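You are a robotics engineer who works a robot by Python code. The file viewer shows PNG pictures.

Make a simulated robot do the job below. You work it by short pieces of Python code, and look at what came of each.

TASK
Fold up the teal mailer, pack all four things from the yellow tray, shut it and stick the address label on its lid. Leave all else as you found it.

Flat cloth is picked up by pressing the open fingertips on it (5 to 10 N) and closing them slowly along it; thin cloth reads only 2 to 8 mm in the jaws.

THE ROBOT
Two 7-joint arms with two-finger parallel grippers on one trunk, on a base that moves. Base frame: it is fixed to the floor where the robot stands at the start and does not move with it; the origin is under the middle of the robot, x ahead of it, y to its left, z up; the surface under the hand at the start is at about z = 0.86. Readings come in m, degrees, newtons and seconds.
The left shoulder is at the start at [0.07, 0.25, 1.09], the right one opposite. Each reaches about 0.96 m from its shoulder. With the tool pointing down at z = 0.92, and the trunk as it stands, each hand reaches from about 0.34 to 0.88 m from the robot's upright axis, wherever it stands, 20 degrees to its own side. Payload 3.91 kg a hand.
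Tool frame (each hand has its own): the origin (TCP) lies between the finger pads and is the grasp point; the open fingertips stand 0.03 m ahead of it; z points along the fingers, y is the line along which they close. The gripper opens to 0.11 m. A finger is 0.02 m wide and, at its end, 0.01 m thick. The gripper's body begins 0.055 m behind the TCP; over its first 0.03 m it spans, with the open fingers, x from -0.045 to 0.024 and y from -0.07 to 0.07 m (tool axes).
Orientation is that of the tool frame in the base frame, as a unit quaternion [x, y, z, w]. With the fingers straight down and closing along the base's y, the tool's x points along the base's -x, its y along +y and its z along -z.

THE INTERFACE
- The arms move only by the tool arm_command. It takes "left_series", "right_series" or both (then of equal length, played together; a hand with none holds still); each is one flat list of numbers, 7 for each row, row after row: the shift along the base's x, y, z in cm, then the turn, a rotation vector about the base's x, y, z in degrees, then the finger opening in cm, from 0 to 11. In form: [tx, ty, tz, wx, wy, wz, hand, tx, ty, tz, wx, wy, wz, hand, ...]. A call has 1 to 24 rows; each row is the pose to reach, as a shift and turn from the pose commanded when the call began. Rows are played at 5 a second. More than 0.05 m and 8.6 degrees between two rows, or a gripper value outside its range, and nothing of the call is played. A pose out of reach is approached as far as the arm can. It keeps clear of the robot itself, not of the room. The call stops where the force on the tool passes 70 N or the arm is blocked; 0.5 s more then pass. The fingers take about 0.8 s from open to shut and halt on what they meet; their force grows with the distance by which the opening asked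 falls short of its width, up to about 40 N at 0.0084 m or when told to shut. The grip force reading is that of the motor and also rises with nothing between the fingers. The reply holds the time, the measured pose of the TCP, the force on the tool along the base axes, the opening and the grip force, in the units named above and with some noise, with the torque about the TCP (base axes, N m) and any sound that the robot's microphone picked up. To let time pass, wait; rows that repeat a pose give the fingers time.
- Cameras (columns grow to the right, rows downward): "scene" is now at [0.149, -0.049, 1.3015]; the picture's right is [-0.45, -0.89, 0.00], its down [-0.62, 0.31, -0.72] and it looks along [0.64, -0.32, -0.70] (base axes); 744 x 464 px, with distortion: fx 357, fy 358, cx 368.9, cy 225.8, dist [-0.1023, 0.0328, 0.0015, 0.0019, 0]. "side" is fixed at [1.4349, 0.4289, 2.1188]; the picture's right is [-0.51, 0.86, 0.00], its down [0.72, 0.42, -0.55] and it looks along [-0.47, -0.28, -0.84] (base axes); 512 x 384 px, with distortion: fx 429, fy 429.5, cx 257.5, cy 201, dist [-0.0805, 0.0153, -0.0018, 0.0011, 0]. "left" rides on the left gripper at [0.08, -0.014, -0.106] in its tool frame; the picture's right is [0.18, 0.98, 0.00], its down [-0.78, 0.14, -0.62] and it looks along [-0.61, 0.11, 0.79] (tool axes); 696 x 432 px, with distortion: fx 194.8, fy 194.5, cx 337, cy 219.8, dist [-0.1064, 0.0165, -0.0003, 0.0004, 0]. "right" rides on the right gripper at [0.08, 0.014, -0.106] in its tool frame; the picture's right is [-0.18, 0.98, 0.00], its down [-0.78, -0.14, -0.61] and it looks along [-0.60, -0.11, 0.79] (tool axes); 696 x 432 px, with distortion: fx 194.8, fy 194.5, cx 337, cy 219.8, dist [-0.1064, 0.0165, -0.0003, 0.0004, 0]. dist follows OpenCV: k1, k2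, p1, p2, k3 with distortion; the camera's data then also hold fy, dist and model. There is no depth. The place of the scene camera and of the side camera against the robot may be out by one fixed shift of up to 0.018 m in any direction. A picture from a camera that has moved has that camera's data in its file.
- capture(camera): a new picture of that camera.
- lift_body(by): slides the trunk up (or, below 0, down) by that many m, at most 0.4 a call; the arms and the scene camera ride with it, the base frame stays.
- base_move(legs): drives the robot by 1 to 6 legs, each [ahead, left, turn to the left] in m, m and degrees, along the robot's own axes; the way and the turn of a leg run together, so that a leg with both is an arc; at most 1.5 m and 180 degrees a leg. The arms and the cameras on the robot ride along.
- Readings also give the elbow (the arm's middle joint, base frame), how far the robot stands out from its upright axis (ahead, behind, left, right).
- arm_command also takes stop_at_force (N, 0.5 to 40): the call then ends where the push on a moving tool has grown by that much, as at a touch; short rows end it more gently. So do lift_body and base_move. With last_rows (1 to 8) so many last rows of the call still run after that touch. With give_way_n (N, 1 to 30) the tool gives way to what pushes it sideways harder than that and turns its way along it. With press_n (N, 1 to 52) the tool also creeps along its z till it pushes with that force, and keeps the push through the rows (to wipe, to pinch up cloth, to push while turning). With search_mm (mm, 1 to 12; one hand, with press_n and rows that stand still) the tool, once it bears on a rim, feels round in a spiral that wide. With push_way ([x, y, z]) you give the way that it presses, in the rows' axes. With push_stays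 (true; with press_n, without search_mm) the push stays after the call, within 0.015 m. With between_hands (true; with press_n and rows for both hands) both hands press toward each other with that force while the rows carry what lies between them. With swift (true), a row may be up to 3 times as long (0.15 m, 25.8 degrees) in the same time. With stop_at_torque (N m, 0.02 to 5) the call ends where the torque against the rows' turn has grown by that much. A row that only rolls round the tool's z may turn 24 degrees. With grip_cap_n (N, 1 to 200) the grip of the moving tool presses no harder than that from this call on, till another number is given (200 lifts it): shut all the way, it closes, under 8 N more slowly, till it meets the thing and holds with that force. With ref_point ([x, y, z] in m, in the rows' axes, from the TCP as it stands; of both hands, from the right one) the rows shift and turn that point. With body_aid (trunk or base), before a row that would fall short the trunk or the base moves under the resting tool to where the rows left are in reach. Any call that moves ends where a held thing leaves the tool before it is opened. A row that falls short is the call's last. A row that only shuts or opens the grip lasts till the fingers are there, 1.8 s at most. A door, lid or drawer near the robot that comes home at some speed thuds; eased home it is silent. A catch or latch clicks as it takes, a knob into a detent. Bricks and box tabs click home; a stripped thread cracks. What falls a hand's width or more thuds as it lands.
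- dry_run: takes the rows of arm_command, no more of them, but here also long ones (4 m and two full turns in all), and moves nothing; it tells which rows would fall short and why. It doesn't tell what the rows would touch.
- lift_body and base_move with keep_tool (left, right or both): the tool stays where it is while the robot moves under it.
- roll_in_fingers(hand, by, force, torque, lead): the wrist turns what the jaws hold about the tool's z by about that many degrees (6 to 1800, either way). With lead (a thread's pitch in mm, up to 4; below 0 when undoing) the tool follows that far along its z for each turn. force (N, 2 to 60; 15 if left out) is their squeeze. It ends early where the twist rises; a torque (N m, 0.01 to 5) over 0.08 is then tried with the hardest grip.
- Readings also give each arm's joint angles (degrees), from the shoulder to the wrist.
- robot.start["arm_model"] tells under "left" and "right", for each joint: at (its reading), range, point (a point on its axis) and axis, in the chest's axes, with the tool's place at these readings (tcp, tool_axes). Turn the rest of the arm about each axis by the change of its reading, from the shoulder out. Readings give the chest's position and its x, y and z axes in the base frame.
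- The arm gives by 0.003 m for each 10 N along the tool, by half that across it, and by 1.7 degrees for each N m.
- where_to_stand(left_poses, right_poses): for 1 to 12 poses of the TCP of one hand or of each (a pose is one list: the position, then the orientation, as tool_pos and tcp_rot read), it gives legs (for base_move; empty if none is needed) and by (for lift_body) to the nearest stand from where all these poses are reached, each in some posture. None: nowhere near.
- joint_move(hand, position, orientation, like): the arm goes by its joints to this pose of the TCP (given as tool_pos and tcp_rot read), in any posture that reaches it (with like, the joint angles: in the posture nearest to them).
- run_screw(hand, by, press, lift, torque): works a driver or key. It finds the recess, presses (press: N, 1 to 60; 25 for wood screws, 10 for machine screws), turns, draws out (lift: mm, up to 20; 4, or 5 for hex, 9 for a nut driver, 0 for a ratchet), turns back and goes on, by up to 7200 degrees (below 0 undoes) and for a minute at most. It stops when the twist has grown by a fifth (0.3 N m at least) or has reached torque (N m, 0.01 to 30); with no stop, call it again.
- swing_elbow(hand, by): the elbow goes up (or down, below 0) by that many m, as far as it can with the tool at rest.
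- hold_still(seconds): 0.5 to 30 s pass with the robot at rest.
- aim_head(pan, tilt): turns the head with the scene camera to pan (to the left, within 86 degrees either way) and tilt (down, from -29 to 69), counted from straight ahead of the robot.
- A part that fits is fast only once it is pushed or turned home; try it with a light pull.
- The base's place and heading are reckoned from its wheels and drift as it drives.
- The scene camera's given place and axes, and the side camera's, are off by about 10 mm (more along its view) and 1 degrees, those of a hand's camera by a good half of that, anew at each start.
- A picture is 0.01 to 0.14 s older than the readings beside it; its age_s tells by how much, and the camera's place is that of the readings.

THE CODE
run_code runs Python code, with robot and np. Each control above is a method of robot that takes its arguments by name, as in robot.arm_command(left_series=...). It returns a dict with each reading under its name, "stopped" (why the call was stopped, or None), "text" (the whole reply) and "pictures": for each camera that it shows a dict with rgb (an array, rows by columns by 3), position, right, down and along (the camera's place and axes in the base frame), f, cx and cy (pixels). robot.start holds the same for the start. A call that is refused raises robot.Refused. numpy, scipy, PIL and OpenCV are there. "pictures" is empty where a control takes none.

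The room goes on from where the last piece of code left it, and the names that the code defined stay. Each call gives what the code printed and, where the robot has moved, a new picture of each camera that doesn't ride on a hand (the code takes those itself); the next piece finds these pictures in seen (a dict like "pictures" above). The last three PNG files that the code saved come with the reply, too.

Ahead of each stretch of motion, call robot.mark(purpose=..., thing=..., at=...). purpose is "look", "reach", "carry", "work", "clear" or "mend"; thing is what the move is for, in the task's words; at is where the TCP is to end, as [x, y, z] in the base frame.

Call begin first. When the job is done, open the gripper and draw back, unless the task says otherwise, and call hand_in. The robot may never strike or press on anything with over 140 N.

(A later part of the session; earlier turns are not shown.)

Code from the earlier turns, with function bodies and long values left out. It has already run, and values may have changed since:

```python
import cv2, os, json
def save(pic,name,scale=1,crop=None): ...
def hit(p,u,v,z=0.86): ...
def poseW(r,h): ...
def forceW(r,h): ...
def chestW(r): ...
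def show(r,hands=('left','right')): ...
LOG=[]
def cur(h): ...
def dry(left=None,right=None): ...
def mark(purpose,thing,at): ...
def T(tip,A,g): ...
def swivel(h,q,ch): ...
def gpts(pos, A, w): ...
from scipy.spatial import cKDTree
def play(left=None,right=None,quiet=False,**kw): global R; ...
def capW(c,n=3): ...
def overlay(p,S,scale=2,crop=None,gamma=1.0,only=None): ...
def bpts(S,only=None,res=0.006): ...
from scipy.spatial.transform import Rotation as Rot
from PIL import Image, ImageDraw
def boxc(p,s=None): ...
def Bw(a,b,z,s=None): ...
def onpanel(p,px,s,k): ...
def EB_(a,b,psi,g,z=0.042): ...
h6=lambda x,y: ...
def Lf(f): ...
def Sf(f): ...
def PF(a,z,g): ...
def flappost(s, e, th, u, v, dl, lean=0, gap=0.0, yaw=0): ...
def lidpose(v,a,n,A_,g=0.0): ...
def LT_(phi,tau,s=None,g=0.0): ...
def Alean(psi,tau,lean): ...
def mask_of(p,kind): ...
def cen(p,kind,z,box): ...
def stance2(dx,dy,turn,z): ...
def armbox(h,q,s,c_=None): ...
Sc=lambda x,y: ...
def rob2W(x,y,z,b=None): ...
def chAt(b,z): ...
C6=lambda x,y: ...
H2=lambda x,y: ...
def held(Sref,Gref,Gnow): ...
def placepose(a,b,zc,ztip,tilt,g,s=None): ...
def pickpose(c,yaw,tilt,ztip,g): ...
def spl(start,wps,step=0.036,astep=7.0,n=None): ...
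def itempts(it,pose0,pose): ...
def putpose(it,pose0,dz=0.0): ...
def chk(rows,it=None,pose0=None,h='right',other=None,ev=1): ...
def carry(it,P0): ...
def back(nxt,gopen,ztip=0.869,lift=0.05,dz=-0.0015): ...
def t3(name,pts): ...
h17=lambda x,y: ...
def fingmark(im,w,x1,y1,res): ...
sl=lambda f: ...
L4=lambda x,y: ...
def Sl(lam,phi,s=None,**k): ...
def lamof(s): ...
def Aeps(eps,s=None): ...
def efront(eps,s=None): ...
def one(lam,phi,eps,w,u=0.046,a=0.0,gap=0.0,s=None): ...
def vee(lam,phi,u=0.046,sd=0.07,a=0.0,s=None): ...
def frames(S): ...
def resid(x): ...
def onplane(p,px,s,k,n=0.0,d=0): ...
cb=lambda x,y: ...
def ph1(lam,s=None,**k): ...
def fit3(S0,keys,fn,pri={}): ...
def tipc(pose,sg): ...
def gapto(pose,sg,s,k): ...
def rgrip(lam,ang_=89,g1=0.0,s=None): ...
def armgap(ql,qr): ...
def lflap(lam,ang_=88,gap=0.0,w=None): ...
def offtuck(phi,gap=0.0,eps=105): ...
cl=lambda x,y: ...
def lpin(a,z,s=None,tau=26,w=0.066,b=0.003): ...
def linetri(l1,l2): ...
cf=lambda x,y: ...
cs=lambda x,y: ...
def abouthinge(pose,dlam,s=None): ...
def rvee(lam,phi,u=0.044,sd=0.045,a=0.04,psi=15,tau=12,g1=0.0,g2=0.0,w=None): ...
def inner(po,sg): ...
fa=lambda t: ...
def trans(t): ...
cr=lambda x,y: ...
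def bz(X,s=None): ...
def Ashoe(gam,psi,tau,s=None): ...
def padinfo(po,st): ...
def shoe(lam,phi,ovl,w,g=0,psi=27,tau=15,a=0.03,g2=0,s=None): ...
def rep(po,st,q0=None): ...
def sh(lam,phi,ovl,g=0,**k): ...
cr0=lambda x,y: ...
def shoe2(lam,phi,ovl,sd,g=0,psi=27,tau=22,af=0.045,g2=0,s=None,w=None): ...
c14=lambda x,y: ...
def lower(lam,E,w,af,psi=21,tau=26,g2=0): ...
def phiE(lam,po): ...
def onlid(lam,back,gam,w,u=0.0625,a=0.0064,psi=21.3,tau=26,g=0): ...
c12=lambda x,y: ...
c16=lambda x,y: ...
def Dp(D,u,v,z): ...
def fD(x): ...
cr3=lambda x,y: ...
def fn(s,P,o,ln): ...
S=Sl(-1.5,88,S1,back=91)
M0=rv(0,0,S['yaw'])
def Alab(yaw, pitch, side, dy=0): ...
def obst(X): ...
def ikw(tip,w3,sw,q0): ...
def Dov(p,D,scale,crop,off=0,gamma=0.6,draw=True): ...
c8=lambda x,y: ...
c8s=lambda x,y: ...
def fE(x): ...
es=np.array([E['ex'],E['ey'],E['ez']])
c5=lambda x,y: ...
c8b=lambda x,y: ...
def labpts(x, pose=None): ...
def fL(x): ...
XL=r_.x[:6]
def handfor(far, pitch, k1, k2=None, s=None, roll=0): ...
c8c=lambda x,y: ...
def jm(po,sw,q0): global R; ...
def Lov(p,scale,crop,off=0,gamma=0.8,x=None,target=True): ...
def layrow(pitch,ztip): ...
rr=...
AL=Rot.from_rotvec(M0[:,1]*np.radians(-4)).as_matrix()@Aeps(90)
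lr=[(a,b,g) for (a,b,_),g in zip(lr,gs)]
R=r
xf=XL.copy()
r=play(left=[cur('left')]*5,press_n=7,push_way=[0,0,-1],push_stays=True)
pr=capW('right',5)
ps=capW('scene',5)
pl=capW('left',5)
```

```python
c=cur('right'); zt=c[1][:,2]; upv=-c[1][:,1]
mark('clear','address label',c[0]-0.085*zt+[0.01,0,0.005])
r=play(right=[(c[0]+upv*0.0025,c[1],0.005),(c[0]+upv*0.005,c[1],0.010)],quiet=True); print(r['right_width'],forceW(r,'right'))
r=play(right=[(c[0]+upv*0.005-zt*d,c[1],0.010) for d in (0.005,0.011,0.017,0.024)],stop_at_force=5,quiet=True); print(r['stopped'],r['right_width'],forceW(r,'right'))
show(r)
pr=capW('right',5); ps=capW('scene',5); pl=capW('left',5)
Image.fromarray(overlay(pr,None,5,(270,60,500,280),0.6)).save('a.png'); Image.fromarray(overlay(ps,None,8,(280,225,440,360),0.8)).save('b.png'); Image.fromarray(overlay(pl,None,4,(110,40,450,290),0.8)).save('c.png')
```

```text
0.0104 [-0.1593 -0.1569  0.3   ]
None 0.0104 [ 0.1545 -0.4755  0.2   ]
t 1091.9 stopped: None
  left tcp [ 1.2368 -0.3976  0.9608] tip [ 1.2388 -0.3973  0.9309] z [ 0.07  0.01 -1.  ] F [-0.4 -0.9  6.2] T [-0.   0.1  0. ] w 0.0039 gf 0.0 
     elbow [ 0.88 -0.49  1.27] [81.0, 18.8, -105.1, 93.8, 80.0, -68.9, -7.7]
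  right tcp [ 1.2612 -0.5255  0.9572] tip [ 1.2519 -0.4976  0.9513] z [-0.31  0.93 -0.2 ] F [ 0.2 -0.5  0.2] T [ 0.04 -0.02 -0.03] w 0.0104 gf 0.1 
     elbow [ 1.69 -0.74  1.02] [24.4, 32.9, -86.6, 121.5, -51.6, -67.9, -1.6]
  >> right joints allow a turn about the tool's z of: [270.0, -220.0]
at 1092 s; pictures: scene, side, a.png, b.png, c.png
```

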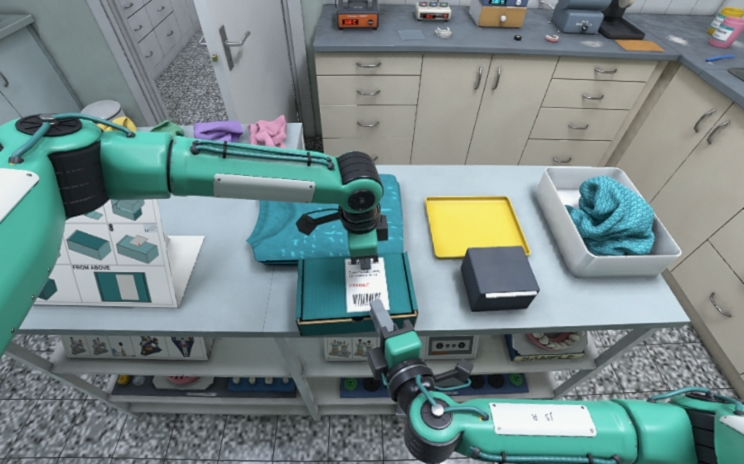

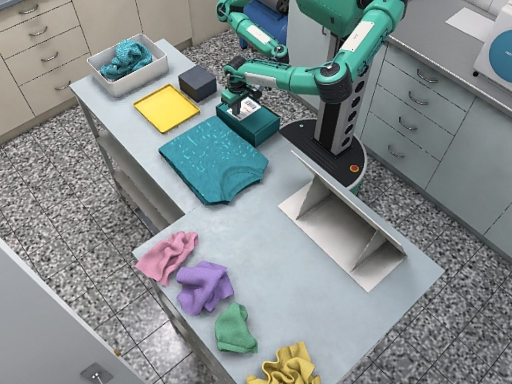

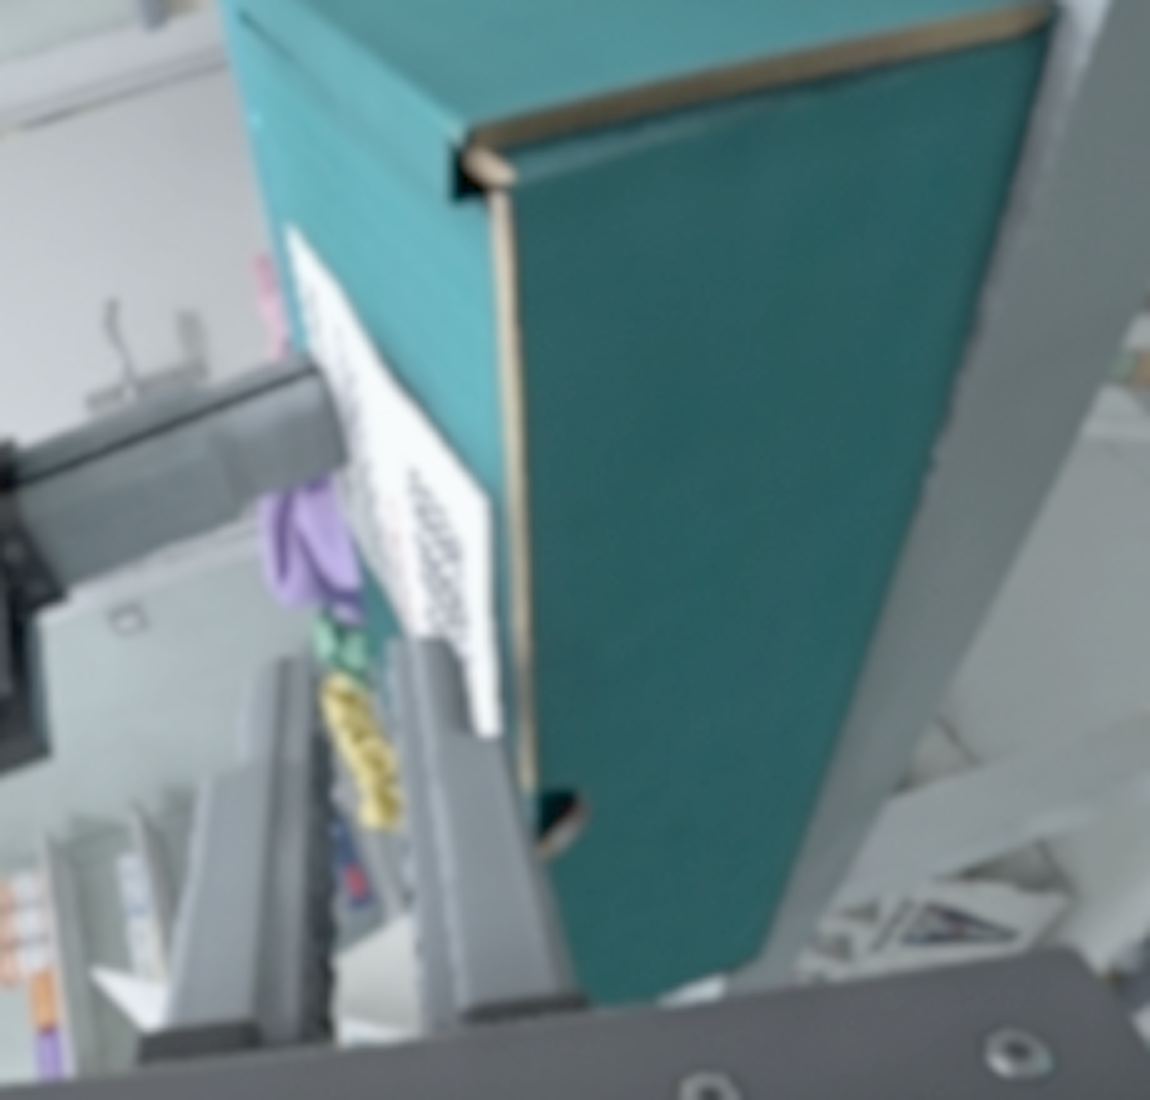

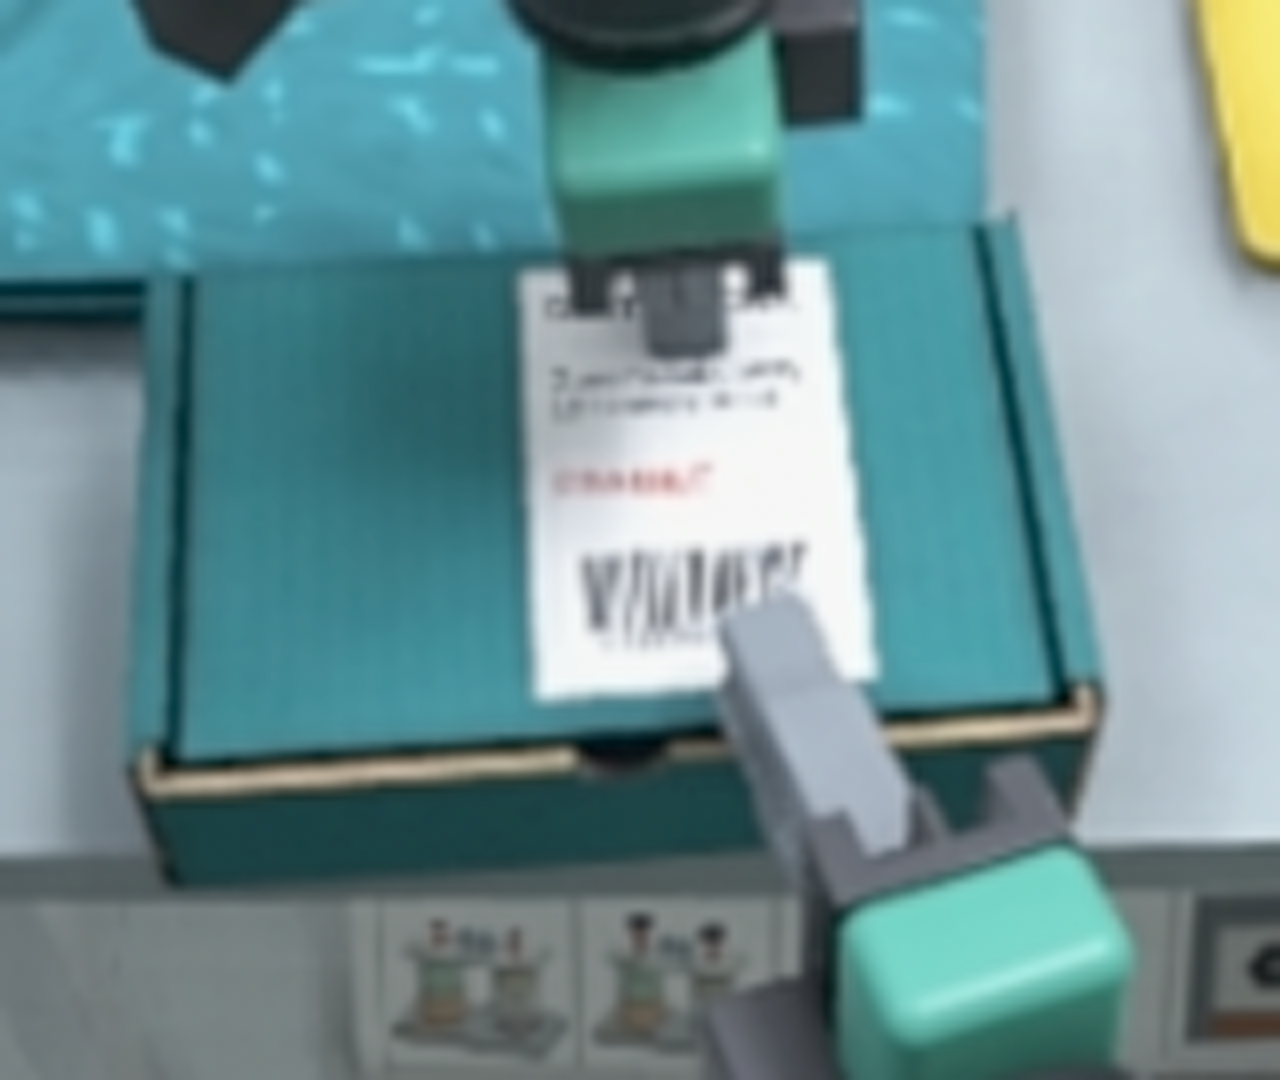

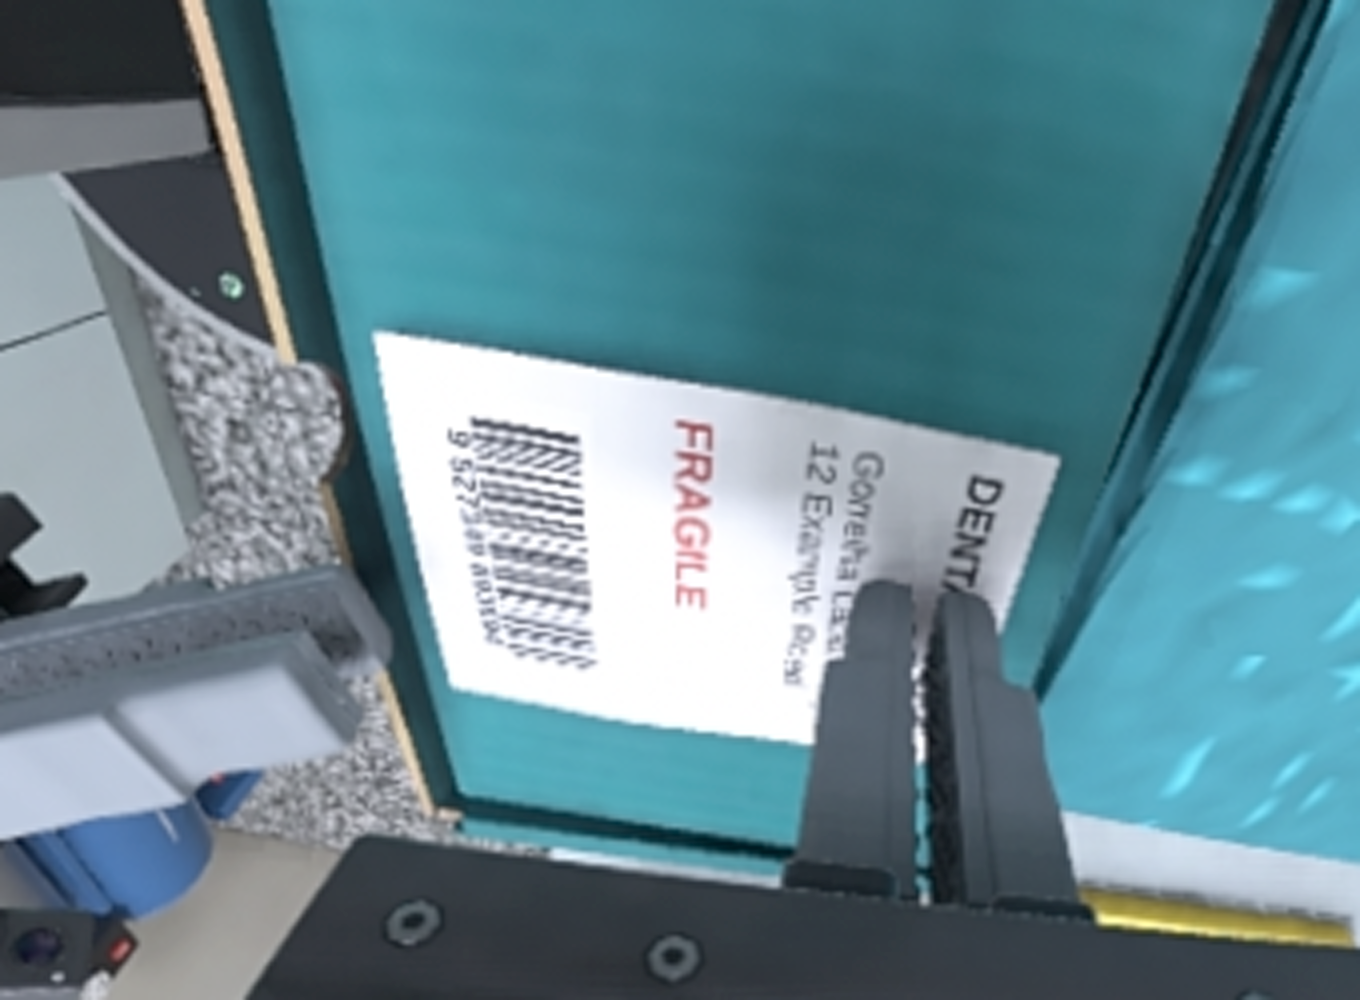

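```python
r=play(left=[cur('left')]*3,press_n=10,push_way=[0,0,-1],quiet=True); print('far',forceW(r,'left').round(1))
c=cur('right'); zt=c[1][:,2]
rend=(c[0]+np.array([0.12,-0.075,0.03]),c[1],0.07)
rrow=spl(c,[(c[0]-0.04*zt+[0.012,0,0.004],c[1],0.03),rend],n=6); rrow=[(a,b,g) for (a,b,_),g in zip(rrow,(0.014,0.024,0.038,0.052,0.064,0.07))]
def hop(b0,b1,z1): return [T(Bw(0.0215,b0+(b1-b0)*f,z),AL,0.004) for f,z in ((0,0.074),(0.15,0.079),(0.55,0.081),(0.9,0.078),(1,z1+0.0035),(1,z1+0.001))]
lrow=hop(0.039,0.0,0.0685)
print(min(cKDTree(gpts(*a_)).query(gpts(*b_))[0].min() for a_,b_ in zip(lrow,rrow)))
d_=dry(left=lrow,right=rrow)
if 'every row is in reach' in d_['text']:
    mark('work','address label',lrow[-1][0])
    r=play(left=lrow,right=rrow)
    r=play(left=[cur('left')]*5,press_n=10,push_way=[0,0,-1],quiet=True); show(r,('left',))
    lrow=hop(0.0,-0.0385,0.067); mark('work','address label',lrow[-1][0])
    r=play(left=lrow,quiet=True)
    r=play(left=[cur('left')]*5,press_n=10,push_way=[0,0,-1])
    pr=capW('right',5); ps=capW('scene',5); pl=capW('left',5)
    Image.fromarray(overlay(pr,None,6,(250,100,450,280),0.6)).save('a.png'); Image.fromarray(overlay(ps,None,8,(280,225,440,360),0.8)).save('b.png'); Image.fromarray(overlay(pl,None,4,(220,40,560,290),0.8)).save('c.png')
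```

```text
far [-1.8 -1.1 10.8]
0.05812654734152223
every row is in reach
t 1094.3 stopped: None
  left tcp [ 1.2372 -0.4399  0.9607] tip [ 1.2394 -0.44    0.9308] z [ 0.07 -0.   -1.  ] F [-0.5  0.3  1.3] T [-0.02  0.02  0.  ] w 0.0041 gf 0.1 
     elbow [ 0.87 -0.49  1.26] [80.6, 20.4, -105.7, 100.9, 77.6, -69.0, -2.2]
  right tcp [ 1.3831 -0.6019  0.9867] tip [ 1.3737 -0.574   0.9807] z [-0.31  0.93 -0.2 ] F [-0.4  0.2  0. ] T [ 0.03  0.01 -0.01] w 0.0704 gf 0.1 
     elbow [ 1.8  -0.81  1.1 ] [18.6, 55.0, -90.5, 136.5, -62.6, -66.9, 7.0]
  >> left joints allow a turn about the tool's z of: [170.0, -180.0]
  >> right joints allow a turn about the tool's z of: [320.0, -200.0]
t 1095.4 stopped: None
  left tcp [ 1.2351 -0.4385  0.9603] tip [ 1.2373 -0.4384  0.9304] z [ 0.07  0.   -1.  ] F [-0.  -1.3 11.4] T [0.06 0.15 0.02] w 0.004 gf 0.1 
     elbow [ 0.87 -0.5   1.26] [80.5, 20.3, -105.8, 100.7, 77.3, -69.0, -2.3]
  >> left joints allow a turn about the tool's z of: [170.0, -180.0]
t 1098.4 stopped: None
  left tcp [ 1.2403 -0.4786  0.9581] tip [ 1.2425 -0.4783  0.9282] z [ 0.07  0.01 -1.  ] F [-0.7 -1.2 10.9] T [ 0.02  0.11 -0.01] w 0.004 gf 0.1 
     elbow [ 0.87 -0.5   1.25] [79.6, 20.4, -106.2, 106.5, 73.9, -70.0, 4.5]
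  >> left joints allow a turn about the tool's z of: [180.0, -200.0]
at 1098 s; pictures: scene, side, a.png, b.png, c.png
```

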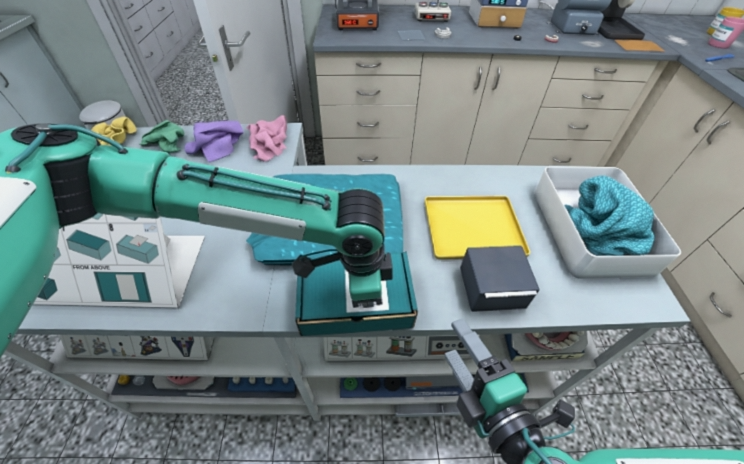

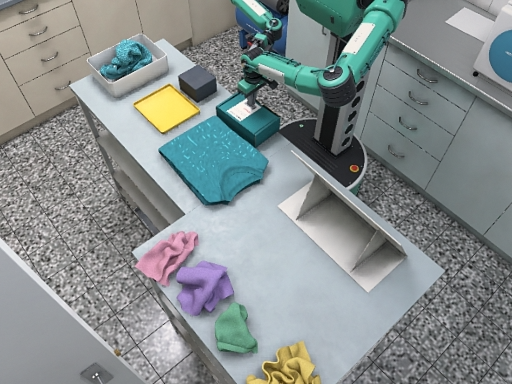

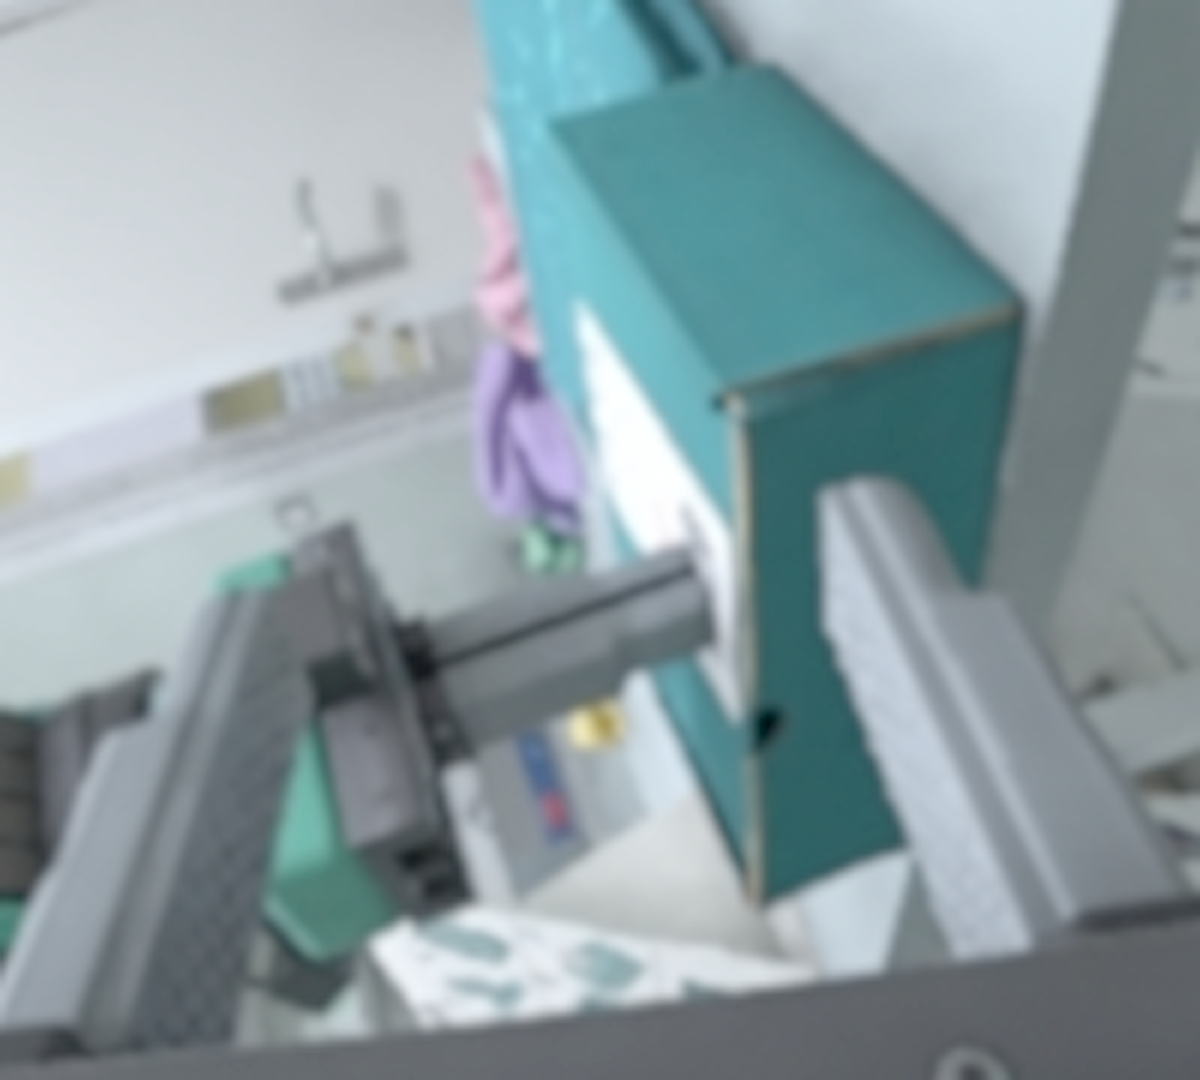

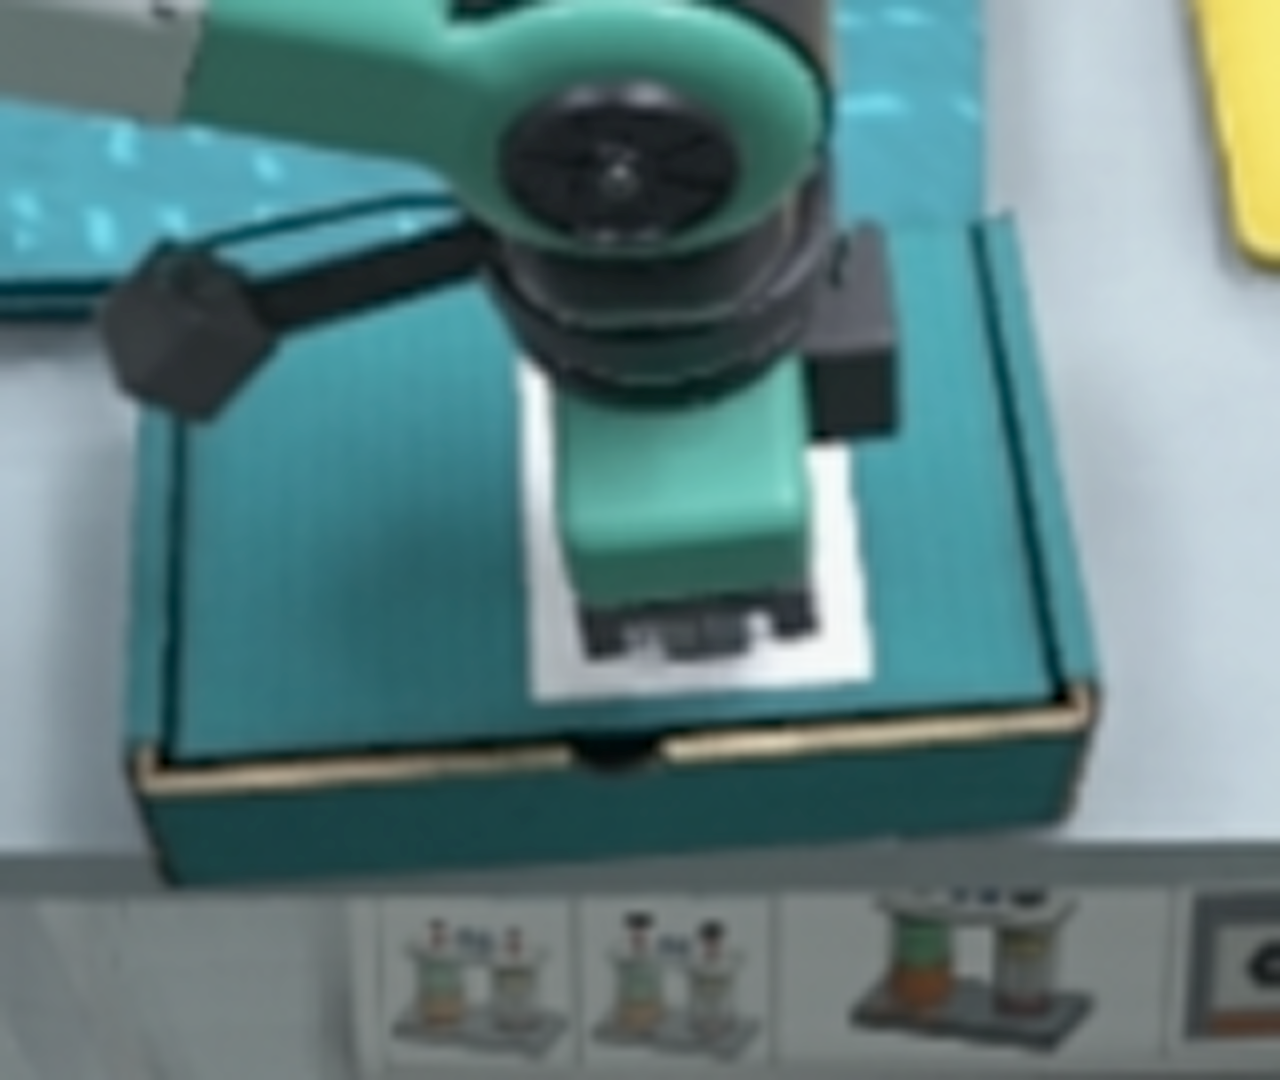

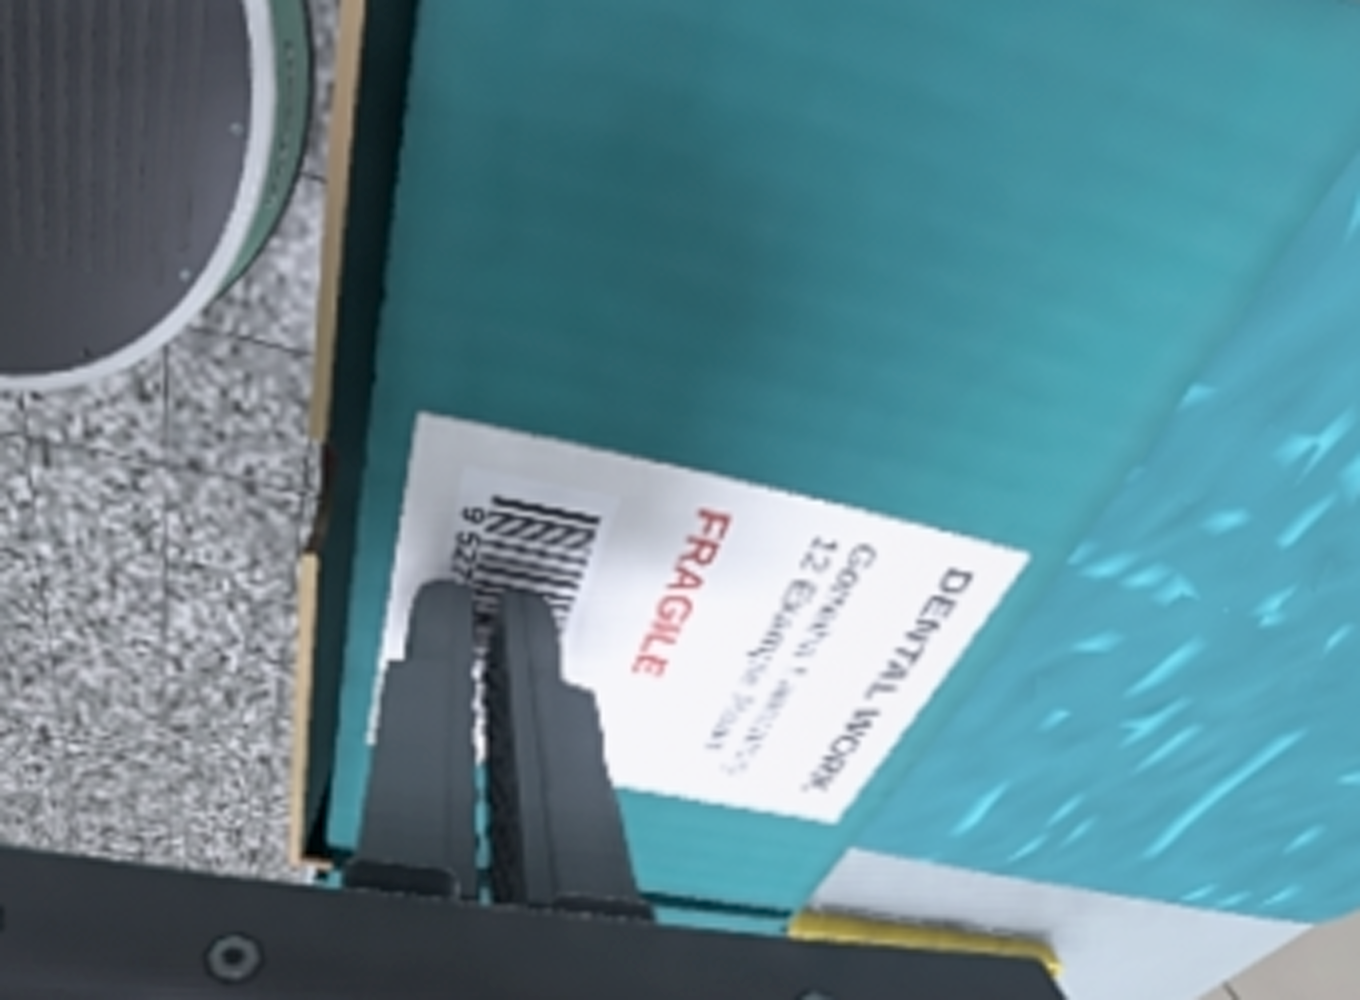

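```python
c=cur('left'); A2=Rot.from_rotvec(M0[:,1]*np.radians(-14)).as_matrix()@Aeps(90)
end=T([1.10,-0.555,1.05],A2,0.07)
rows=spl(c,[(c[0]+[-0.003,-0.002,0.035],c[1],0.004),T([1.19,-0.505,1.015],AL,0.04),end],step=0.03)
gs=np.round(np.interp(np.arange(len(rows)),[1,len(rows)-1],[0.004,0.07]),4); rows=[(a,b,float(g)) for (a,b,_),g in zip(rows,gs)]
d_=dry(left=rows)
if 'every row is in reach' in d_['text']:
    mark('clear','teal mailer',end[0])
    r=play(left=rows); show(r,('right',))
    pr=capW('right',5); ps=capW('scene',5); pl=capW('left',5)
    Image.fromarray(overlay(pr,None,8,(290,95,450,260),0.7)).save('a.png'); Image.fromarray(overlay(ps,None,8,(280,225,440,360),0.8)).save('b.png'); save(pl,'c.png',2)
```

```text
every row is in reach
t 1100.9 stopped: None
  left tcp [ 1.0929 -0.5545  1.0809] tip [ 1.1001 -0.5543  1.0518] z [ 0.24  0.01 -0.97] F [-0.1  0.2  0.2] T [ 0.02  0.01 -0.02] w 0.0702 gf 0.1 
     elbow [ 0.69 -0.61  1.32] [87.9, 52.8, -100.3, 136.1, 81.2, -69.0, -1.7]
  >> left joints allow a turn about the tool's z of: [170.0, -170.0]
t 1100.9 stopped: None
  right tcp [ 1.3825 -0.6015  0.9869] tip [ 1.3731 -0.5737  0.9808] z [-0.31  0.93 -0.2 ] F [-0.4 -0.5 -0.3] T [0.02 0.01 0.  ] w 0.0704 gf 0.0 
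     elbow [ 1.8  -0.81  1.1 ] [18.9, 55.0, -90.6, 136.6, -62.3, -67.1, 6.9]
  >> left joints allow a turn about the tool's z of: [170.0, -170.0]
at 1101 s; pictures: scene, side, a.png, b.png, c.png
```

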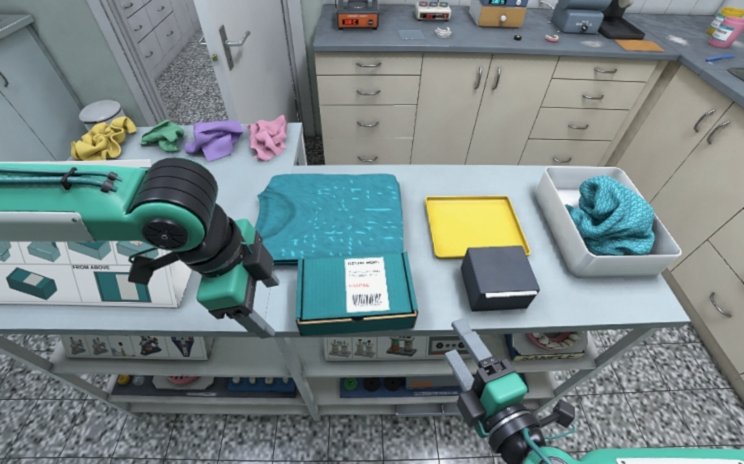

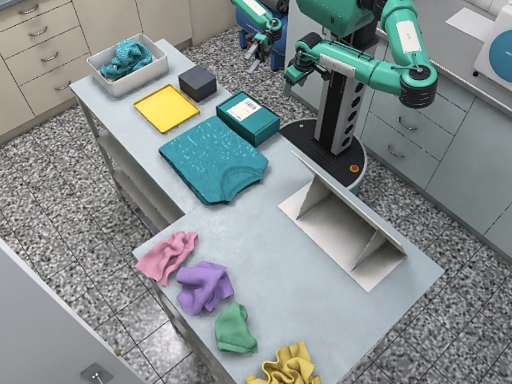

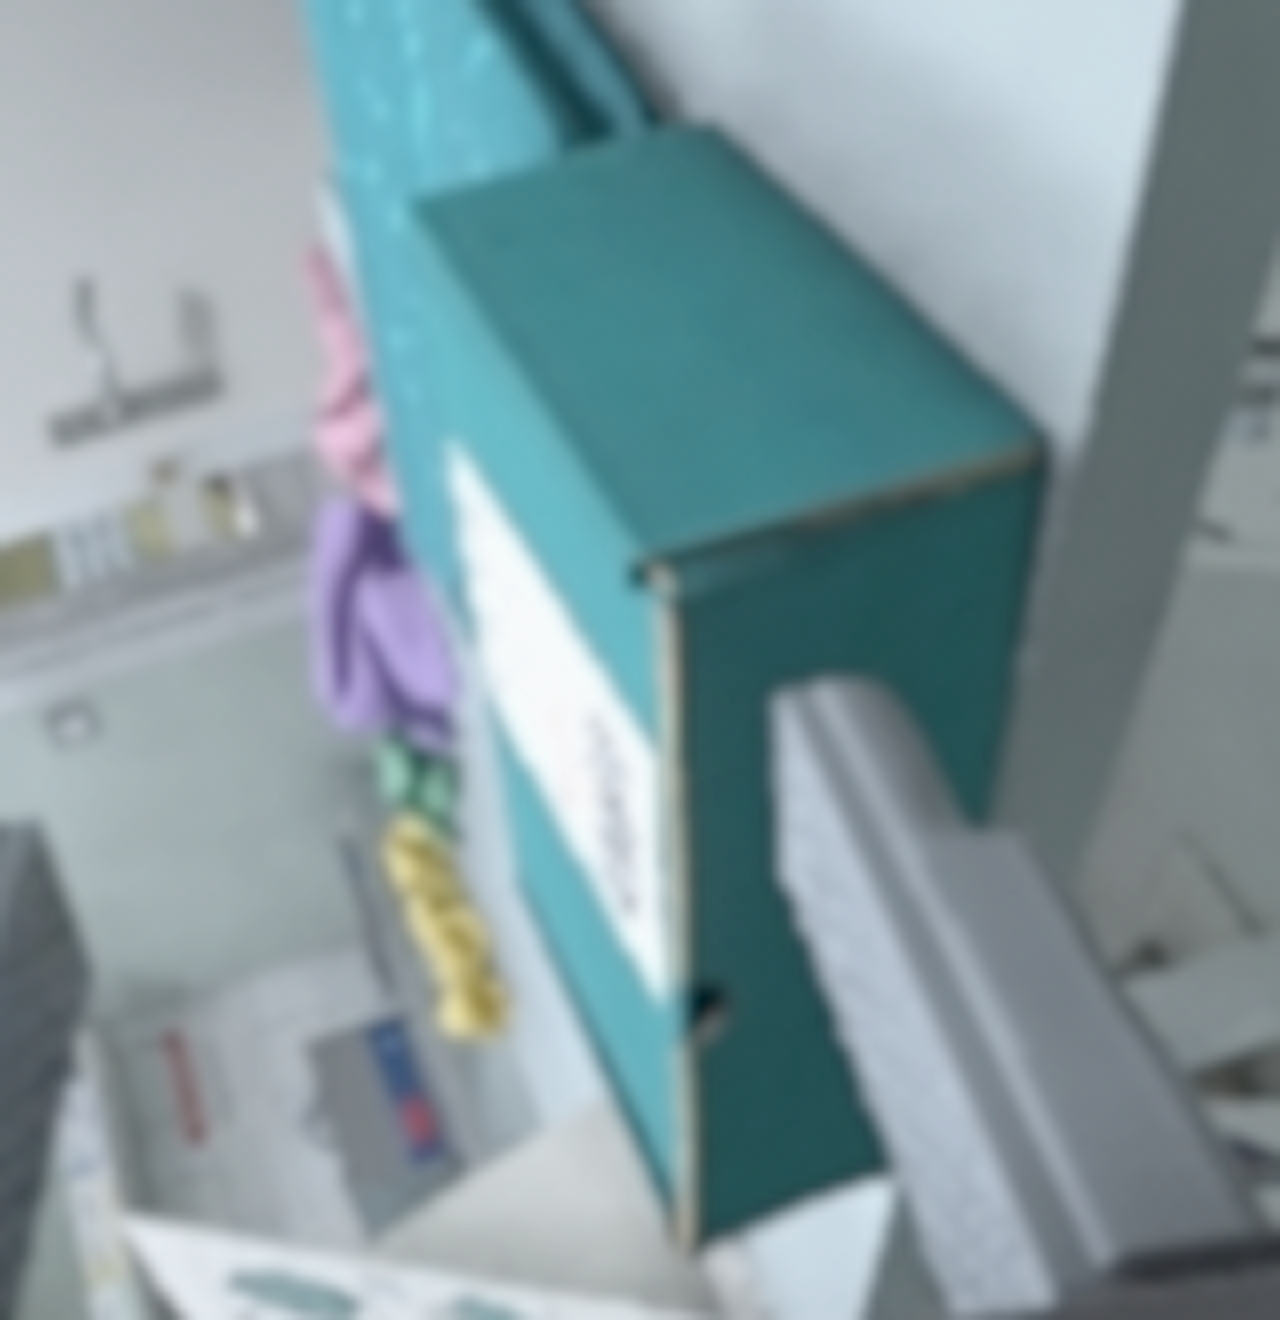

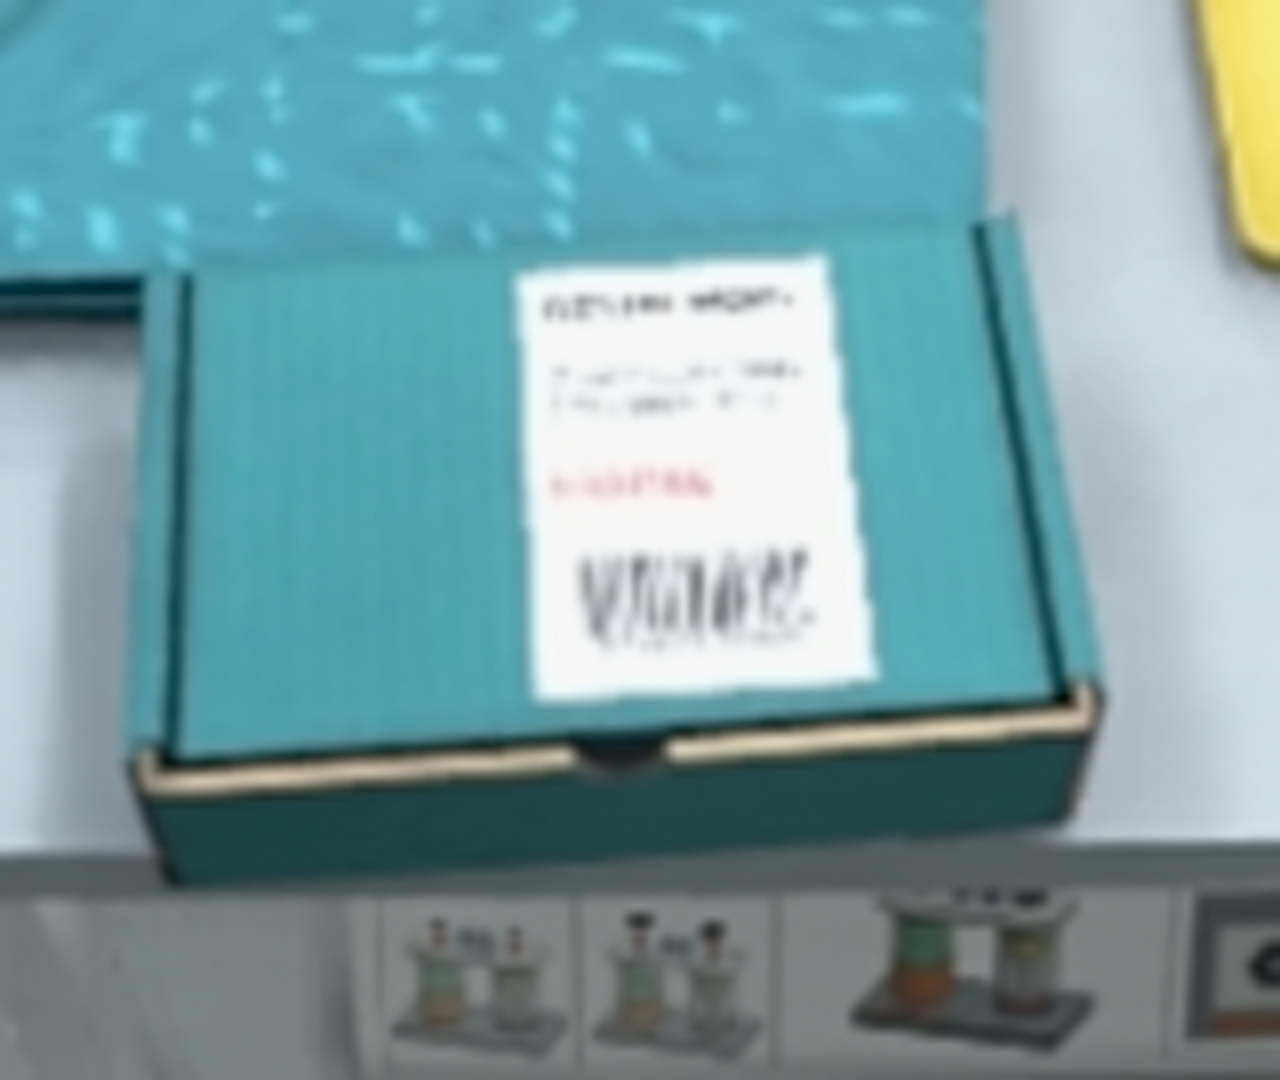

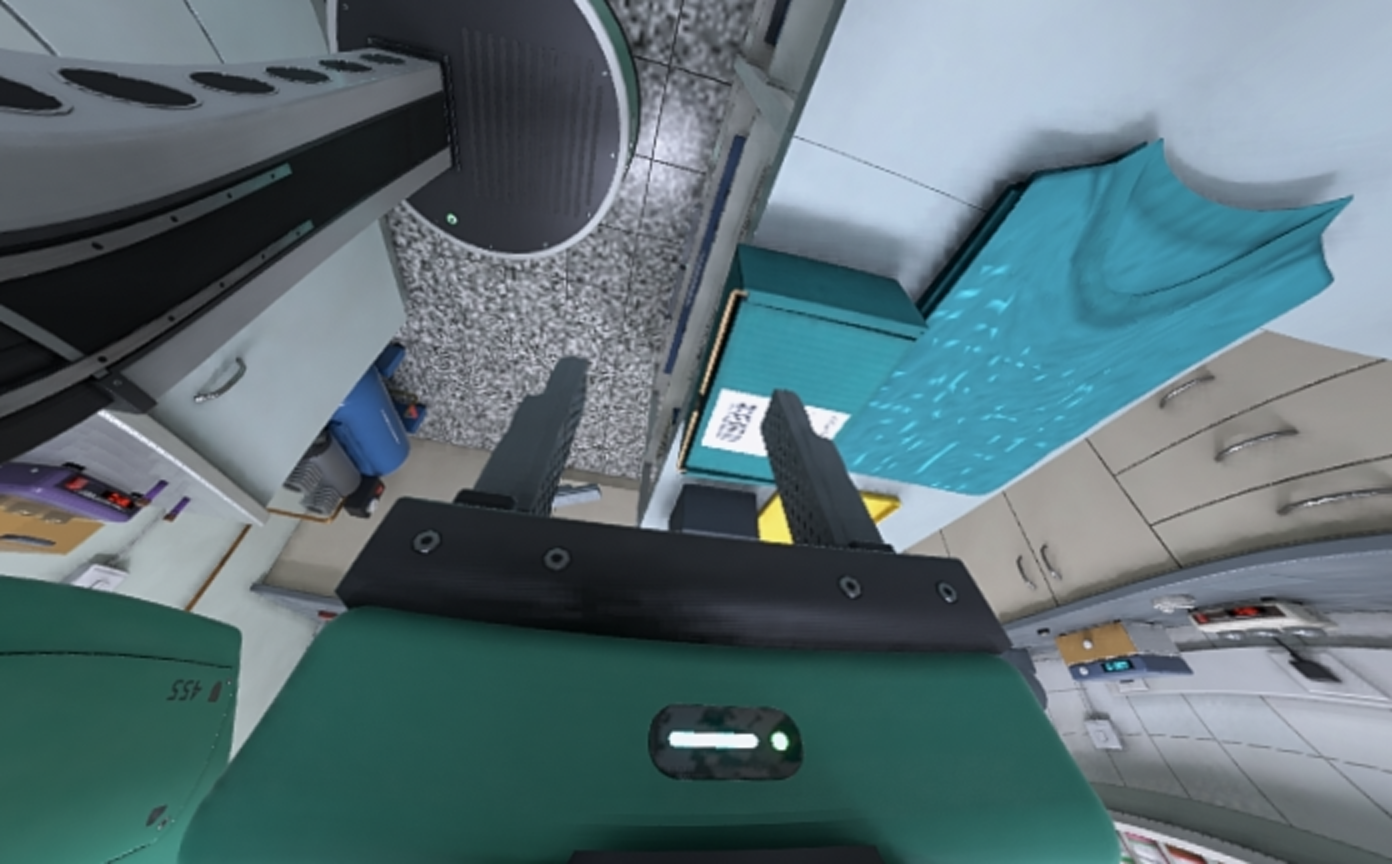

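```python
p0=robot.start['pictures']['side']['rgb']; pd=capW('side',5)
Image.fromarray(np.hstack([cv2.resize(x[20:384,60:460],None,fx=2,fy=2,interpolation=cv2.INTER_CUBIC) for x in (p0,pd['rgb'])])).save('a.png')
c8d=lambda x,y:(280+(x+.5)/8-.5,225+(y+.5)/8-.5)
for nm,qq,z in (('lab BL',(516,274),0.0695),('lab BR',(826,255),0.0695),('lab FL',(535,702),0.0665),('lab FR',(878,679),0.0665),('lid BL',(192,273),0.0695),('lid BR',(973,226),0.0695),('lid FL',(179,758),0.066),('lid FR',(1053,695),0.066)):
    print(nm,boxc(hit(ps,*c8d(*qq),S['z']+z+es[2])-es).round(4))
B=cKDTree(bpts(S))
for h in ('left','right'): print(h,B.query(gpts(*poseW(R,h),R[h+'_width']))[0].min())
```

```text
lab BL [-0.0175  0.058   0.0695]
lab BR [0.0601 0.0579 0.0695]
lab FL [-0.0178 -0.0572  0.0665]
lab FR [ 0.0598 -0.0574  0.0665]
lid BL [-0.0982  0.0642  0.0695]
lid BR [0.0981 0.064  0.0695]
lid FL [-0.0975 -0.065   0.066 ]
lid FR [ 0.0987 -0.0643  0.066 ]
left 0.12180985454869515
right 0.09098348851557331
at 1101 s; pictures: a.png
```

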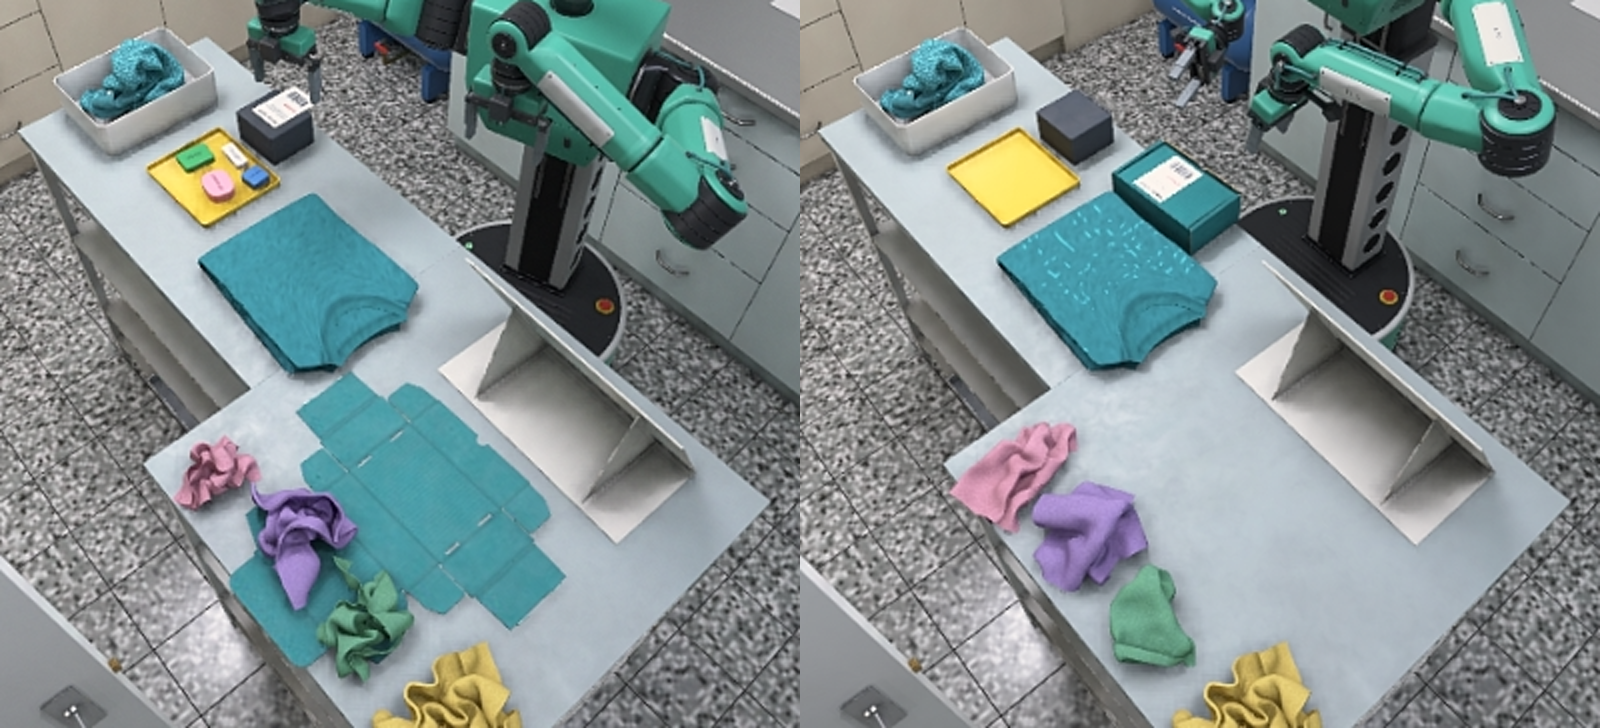

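Request:
hand_in()

```text
Handed in.
```

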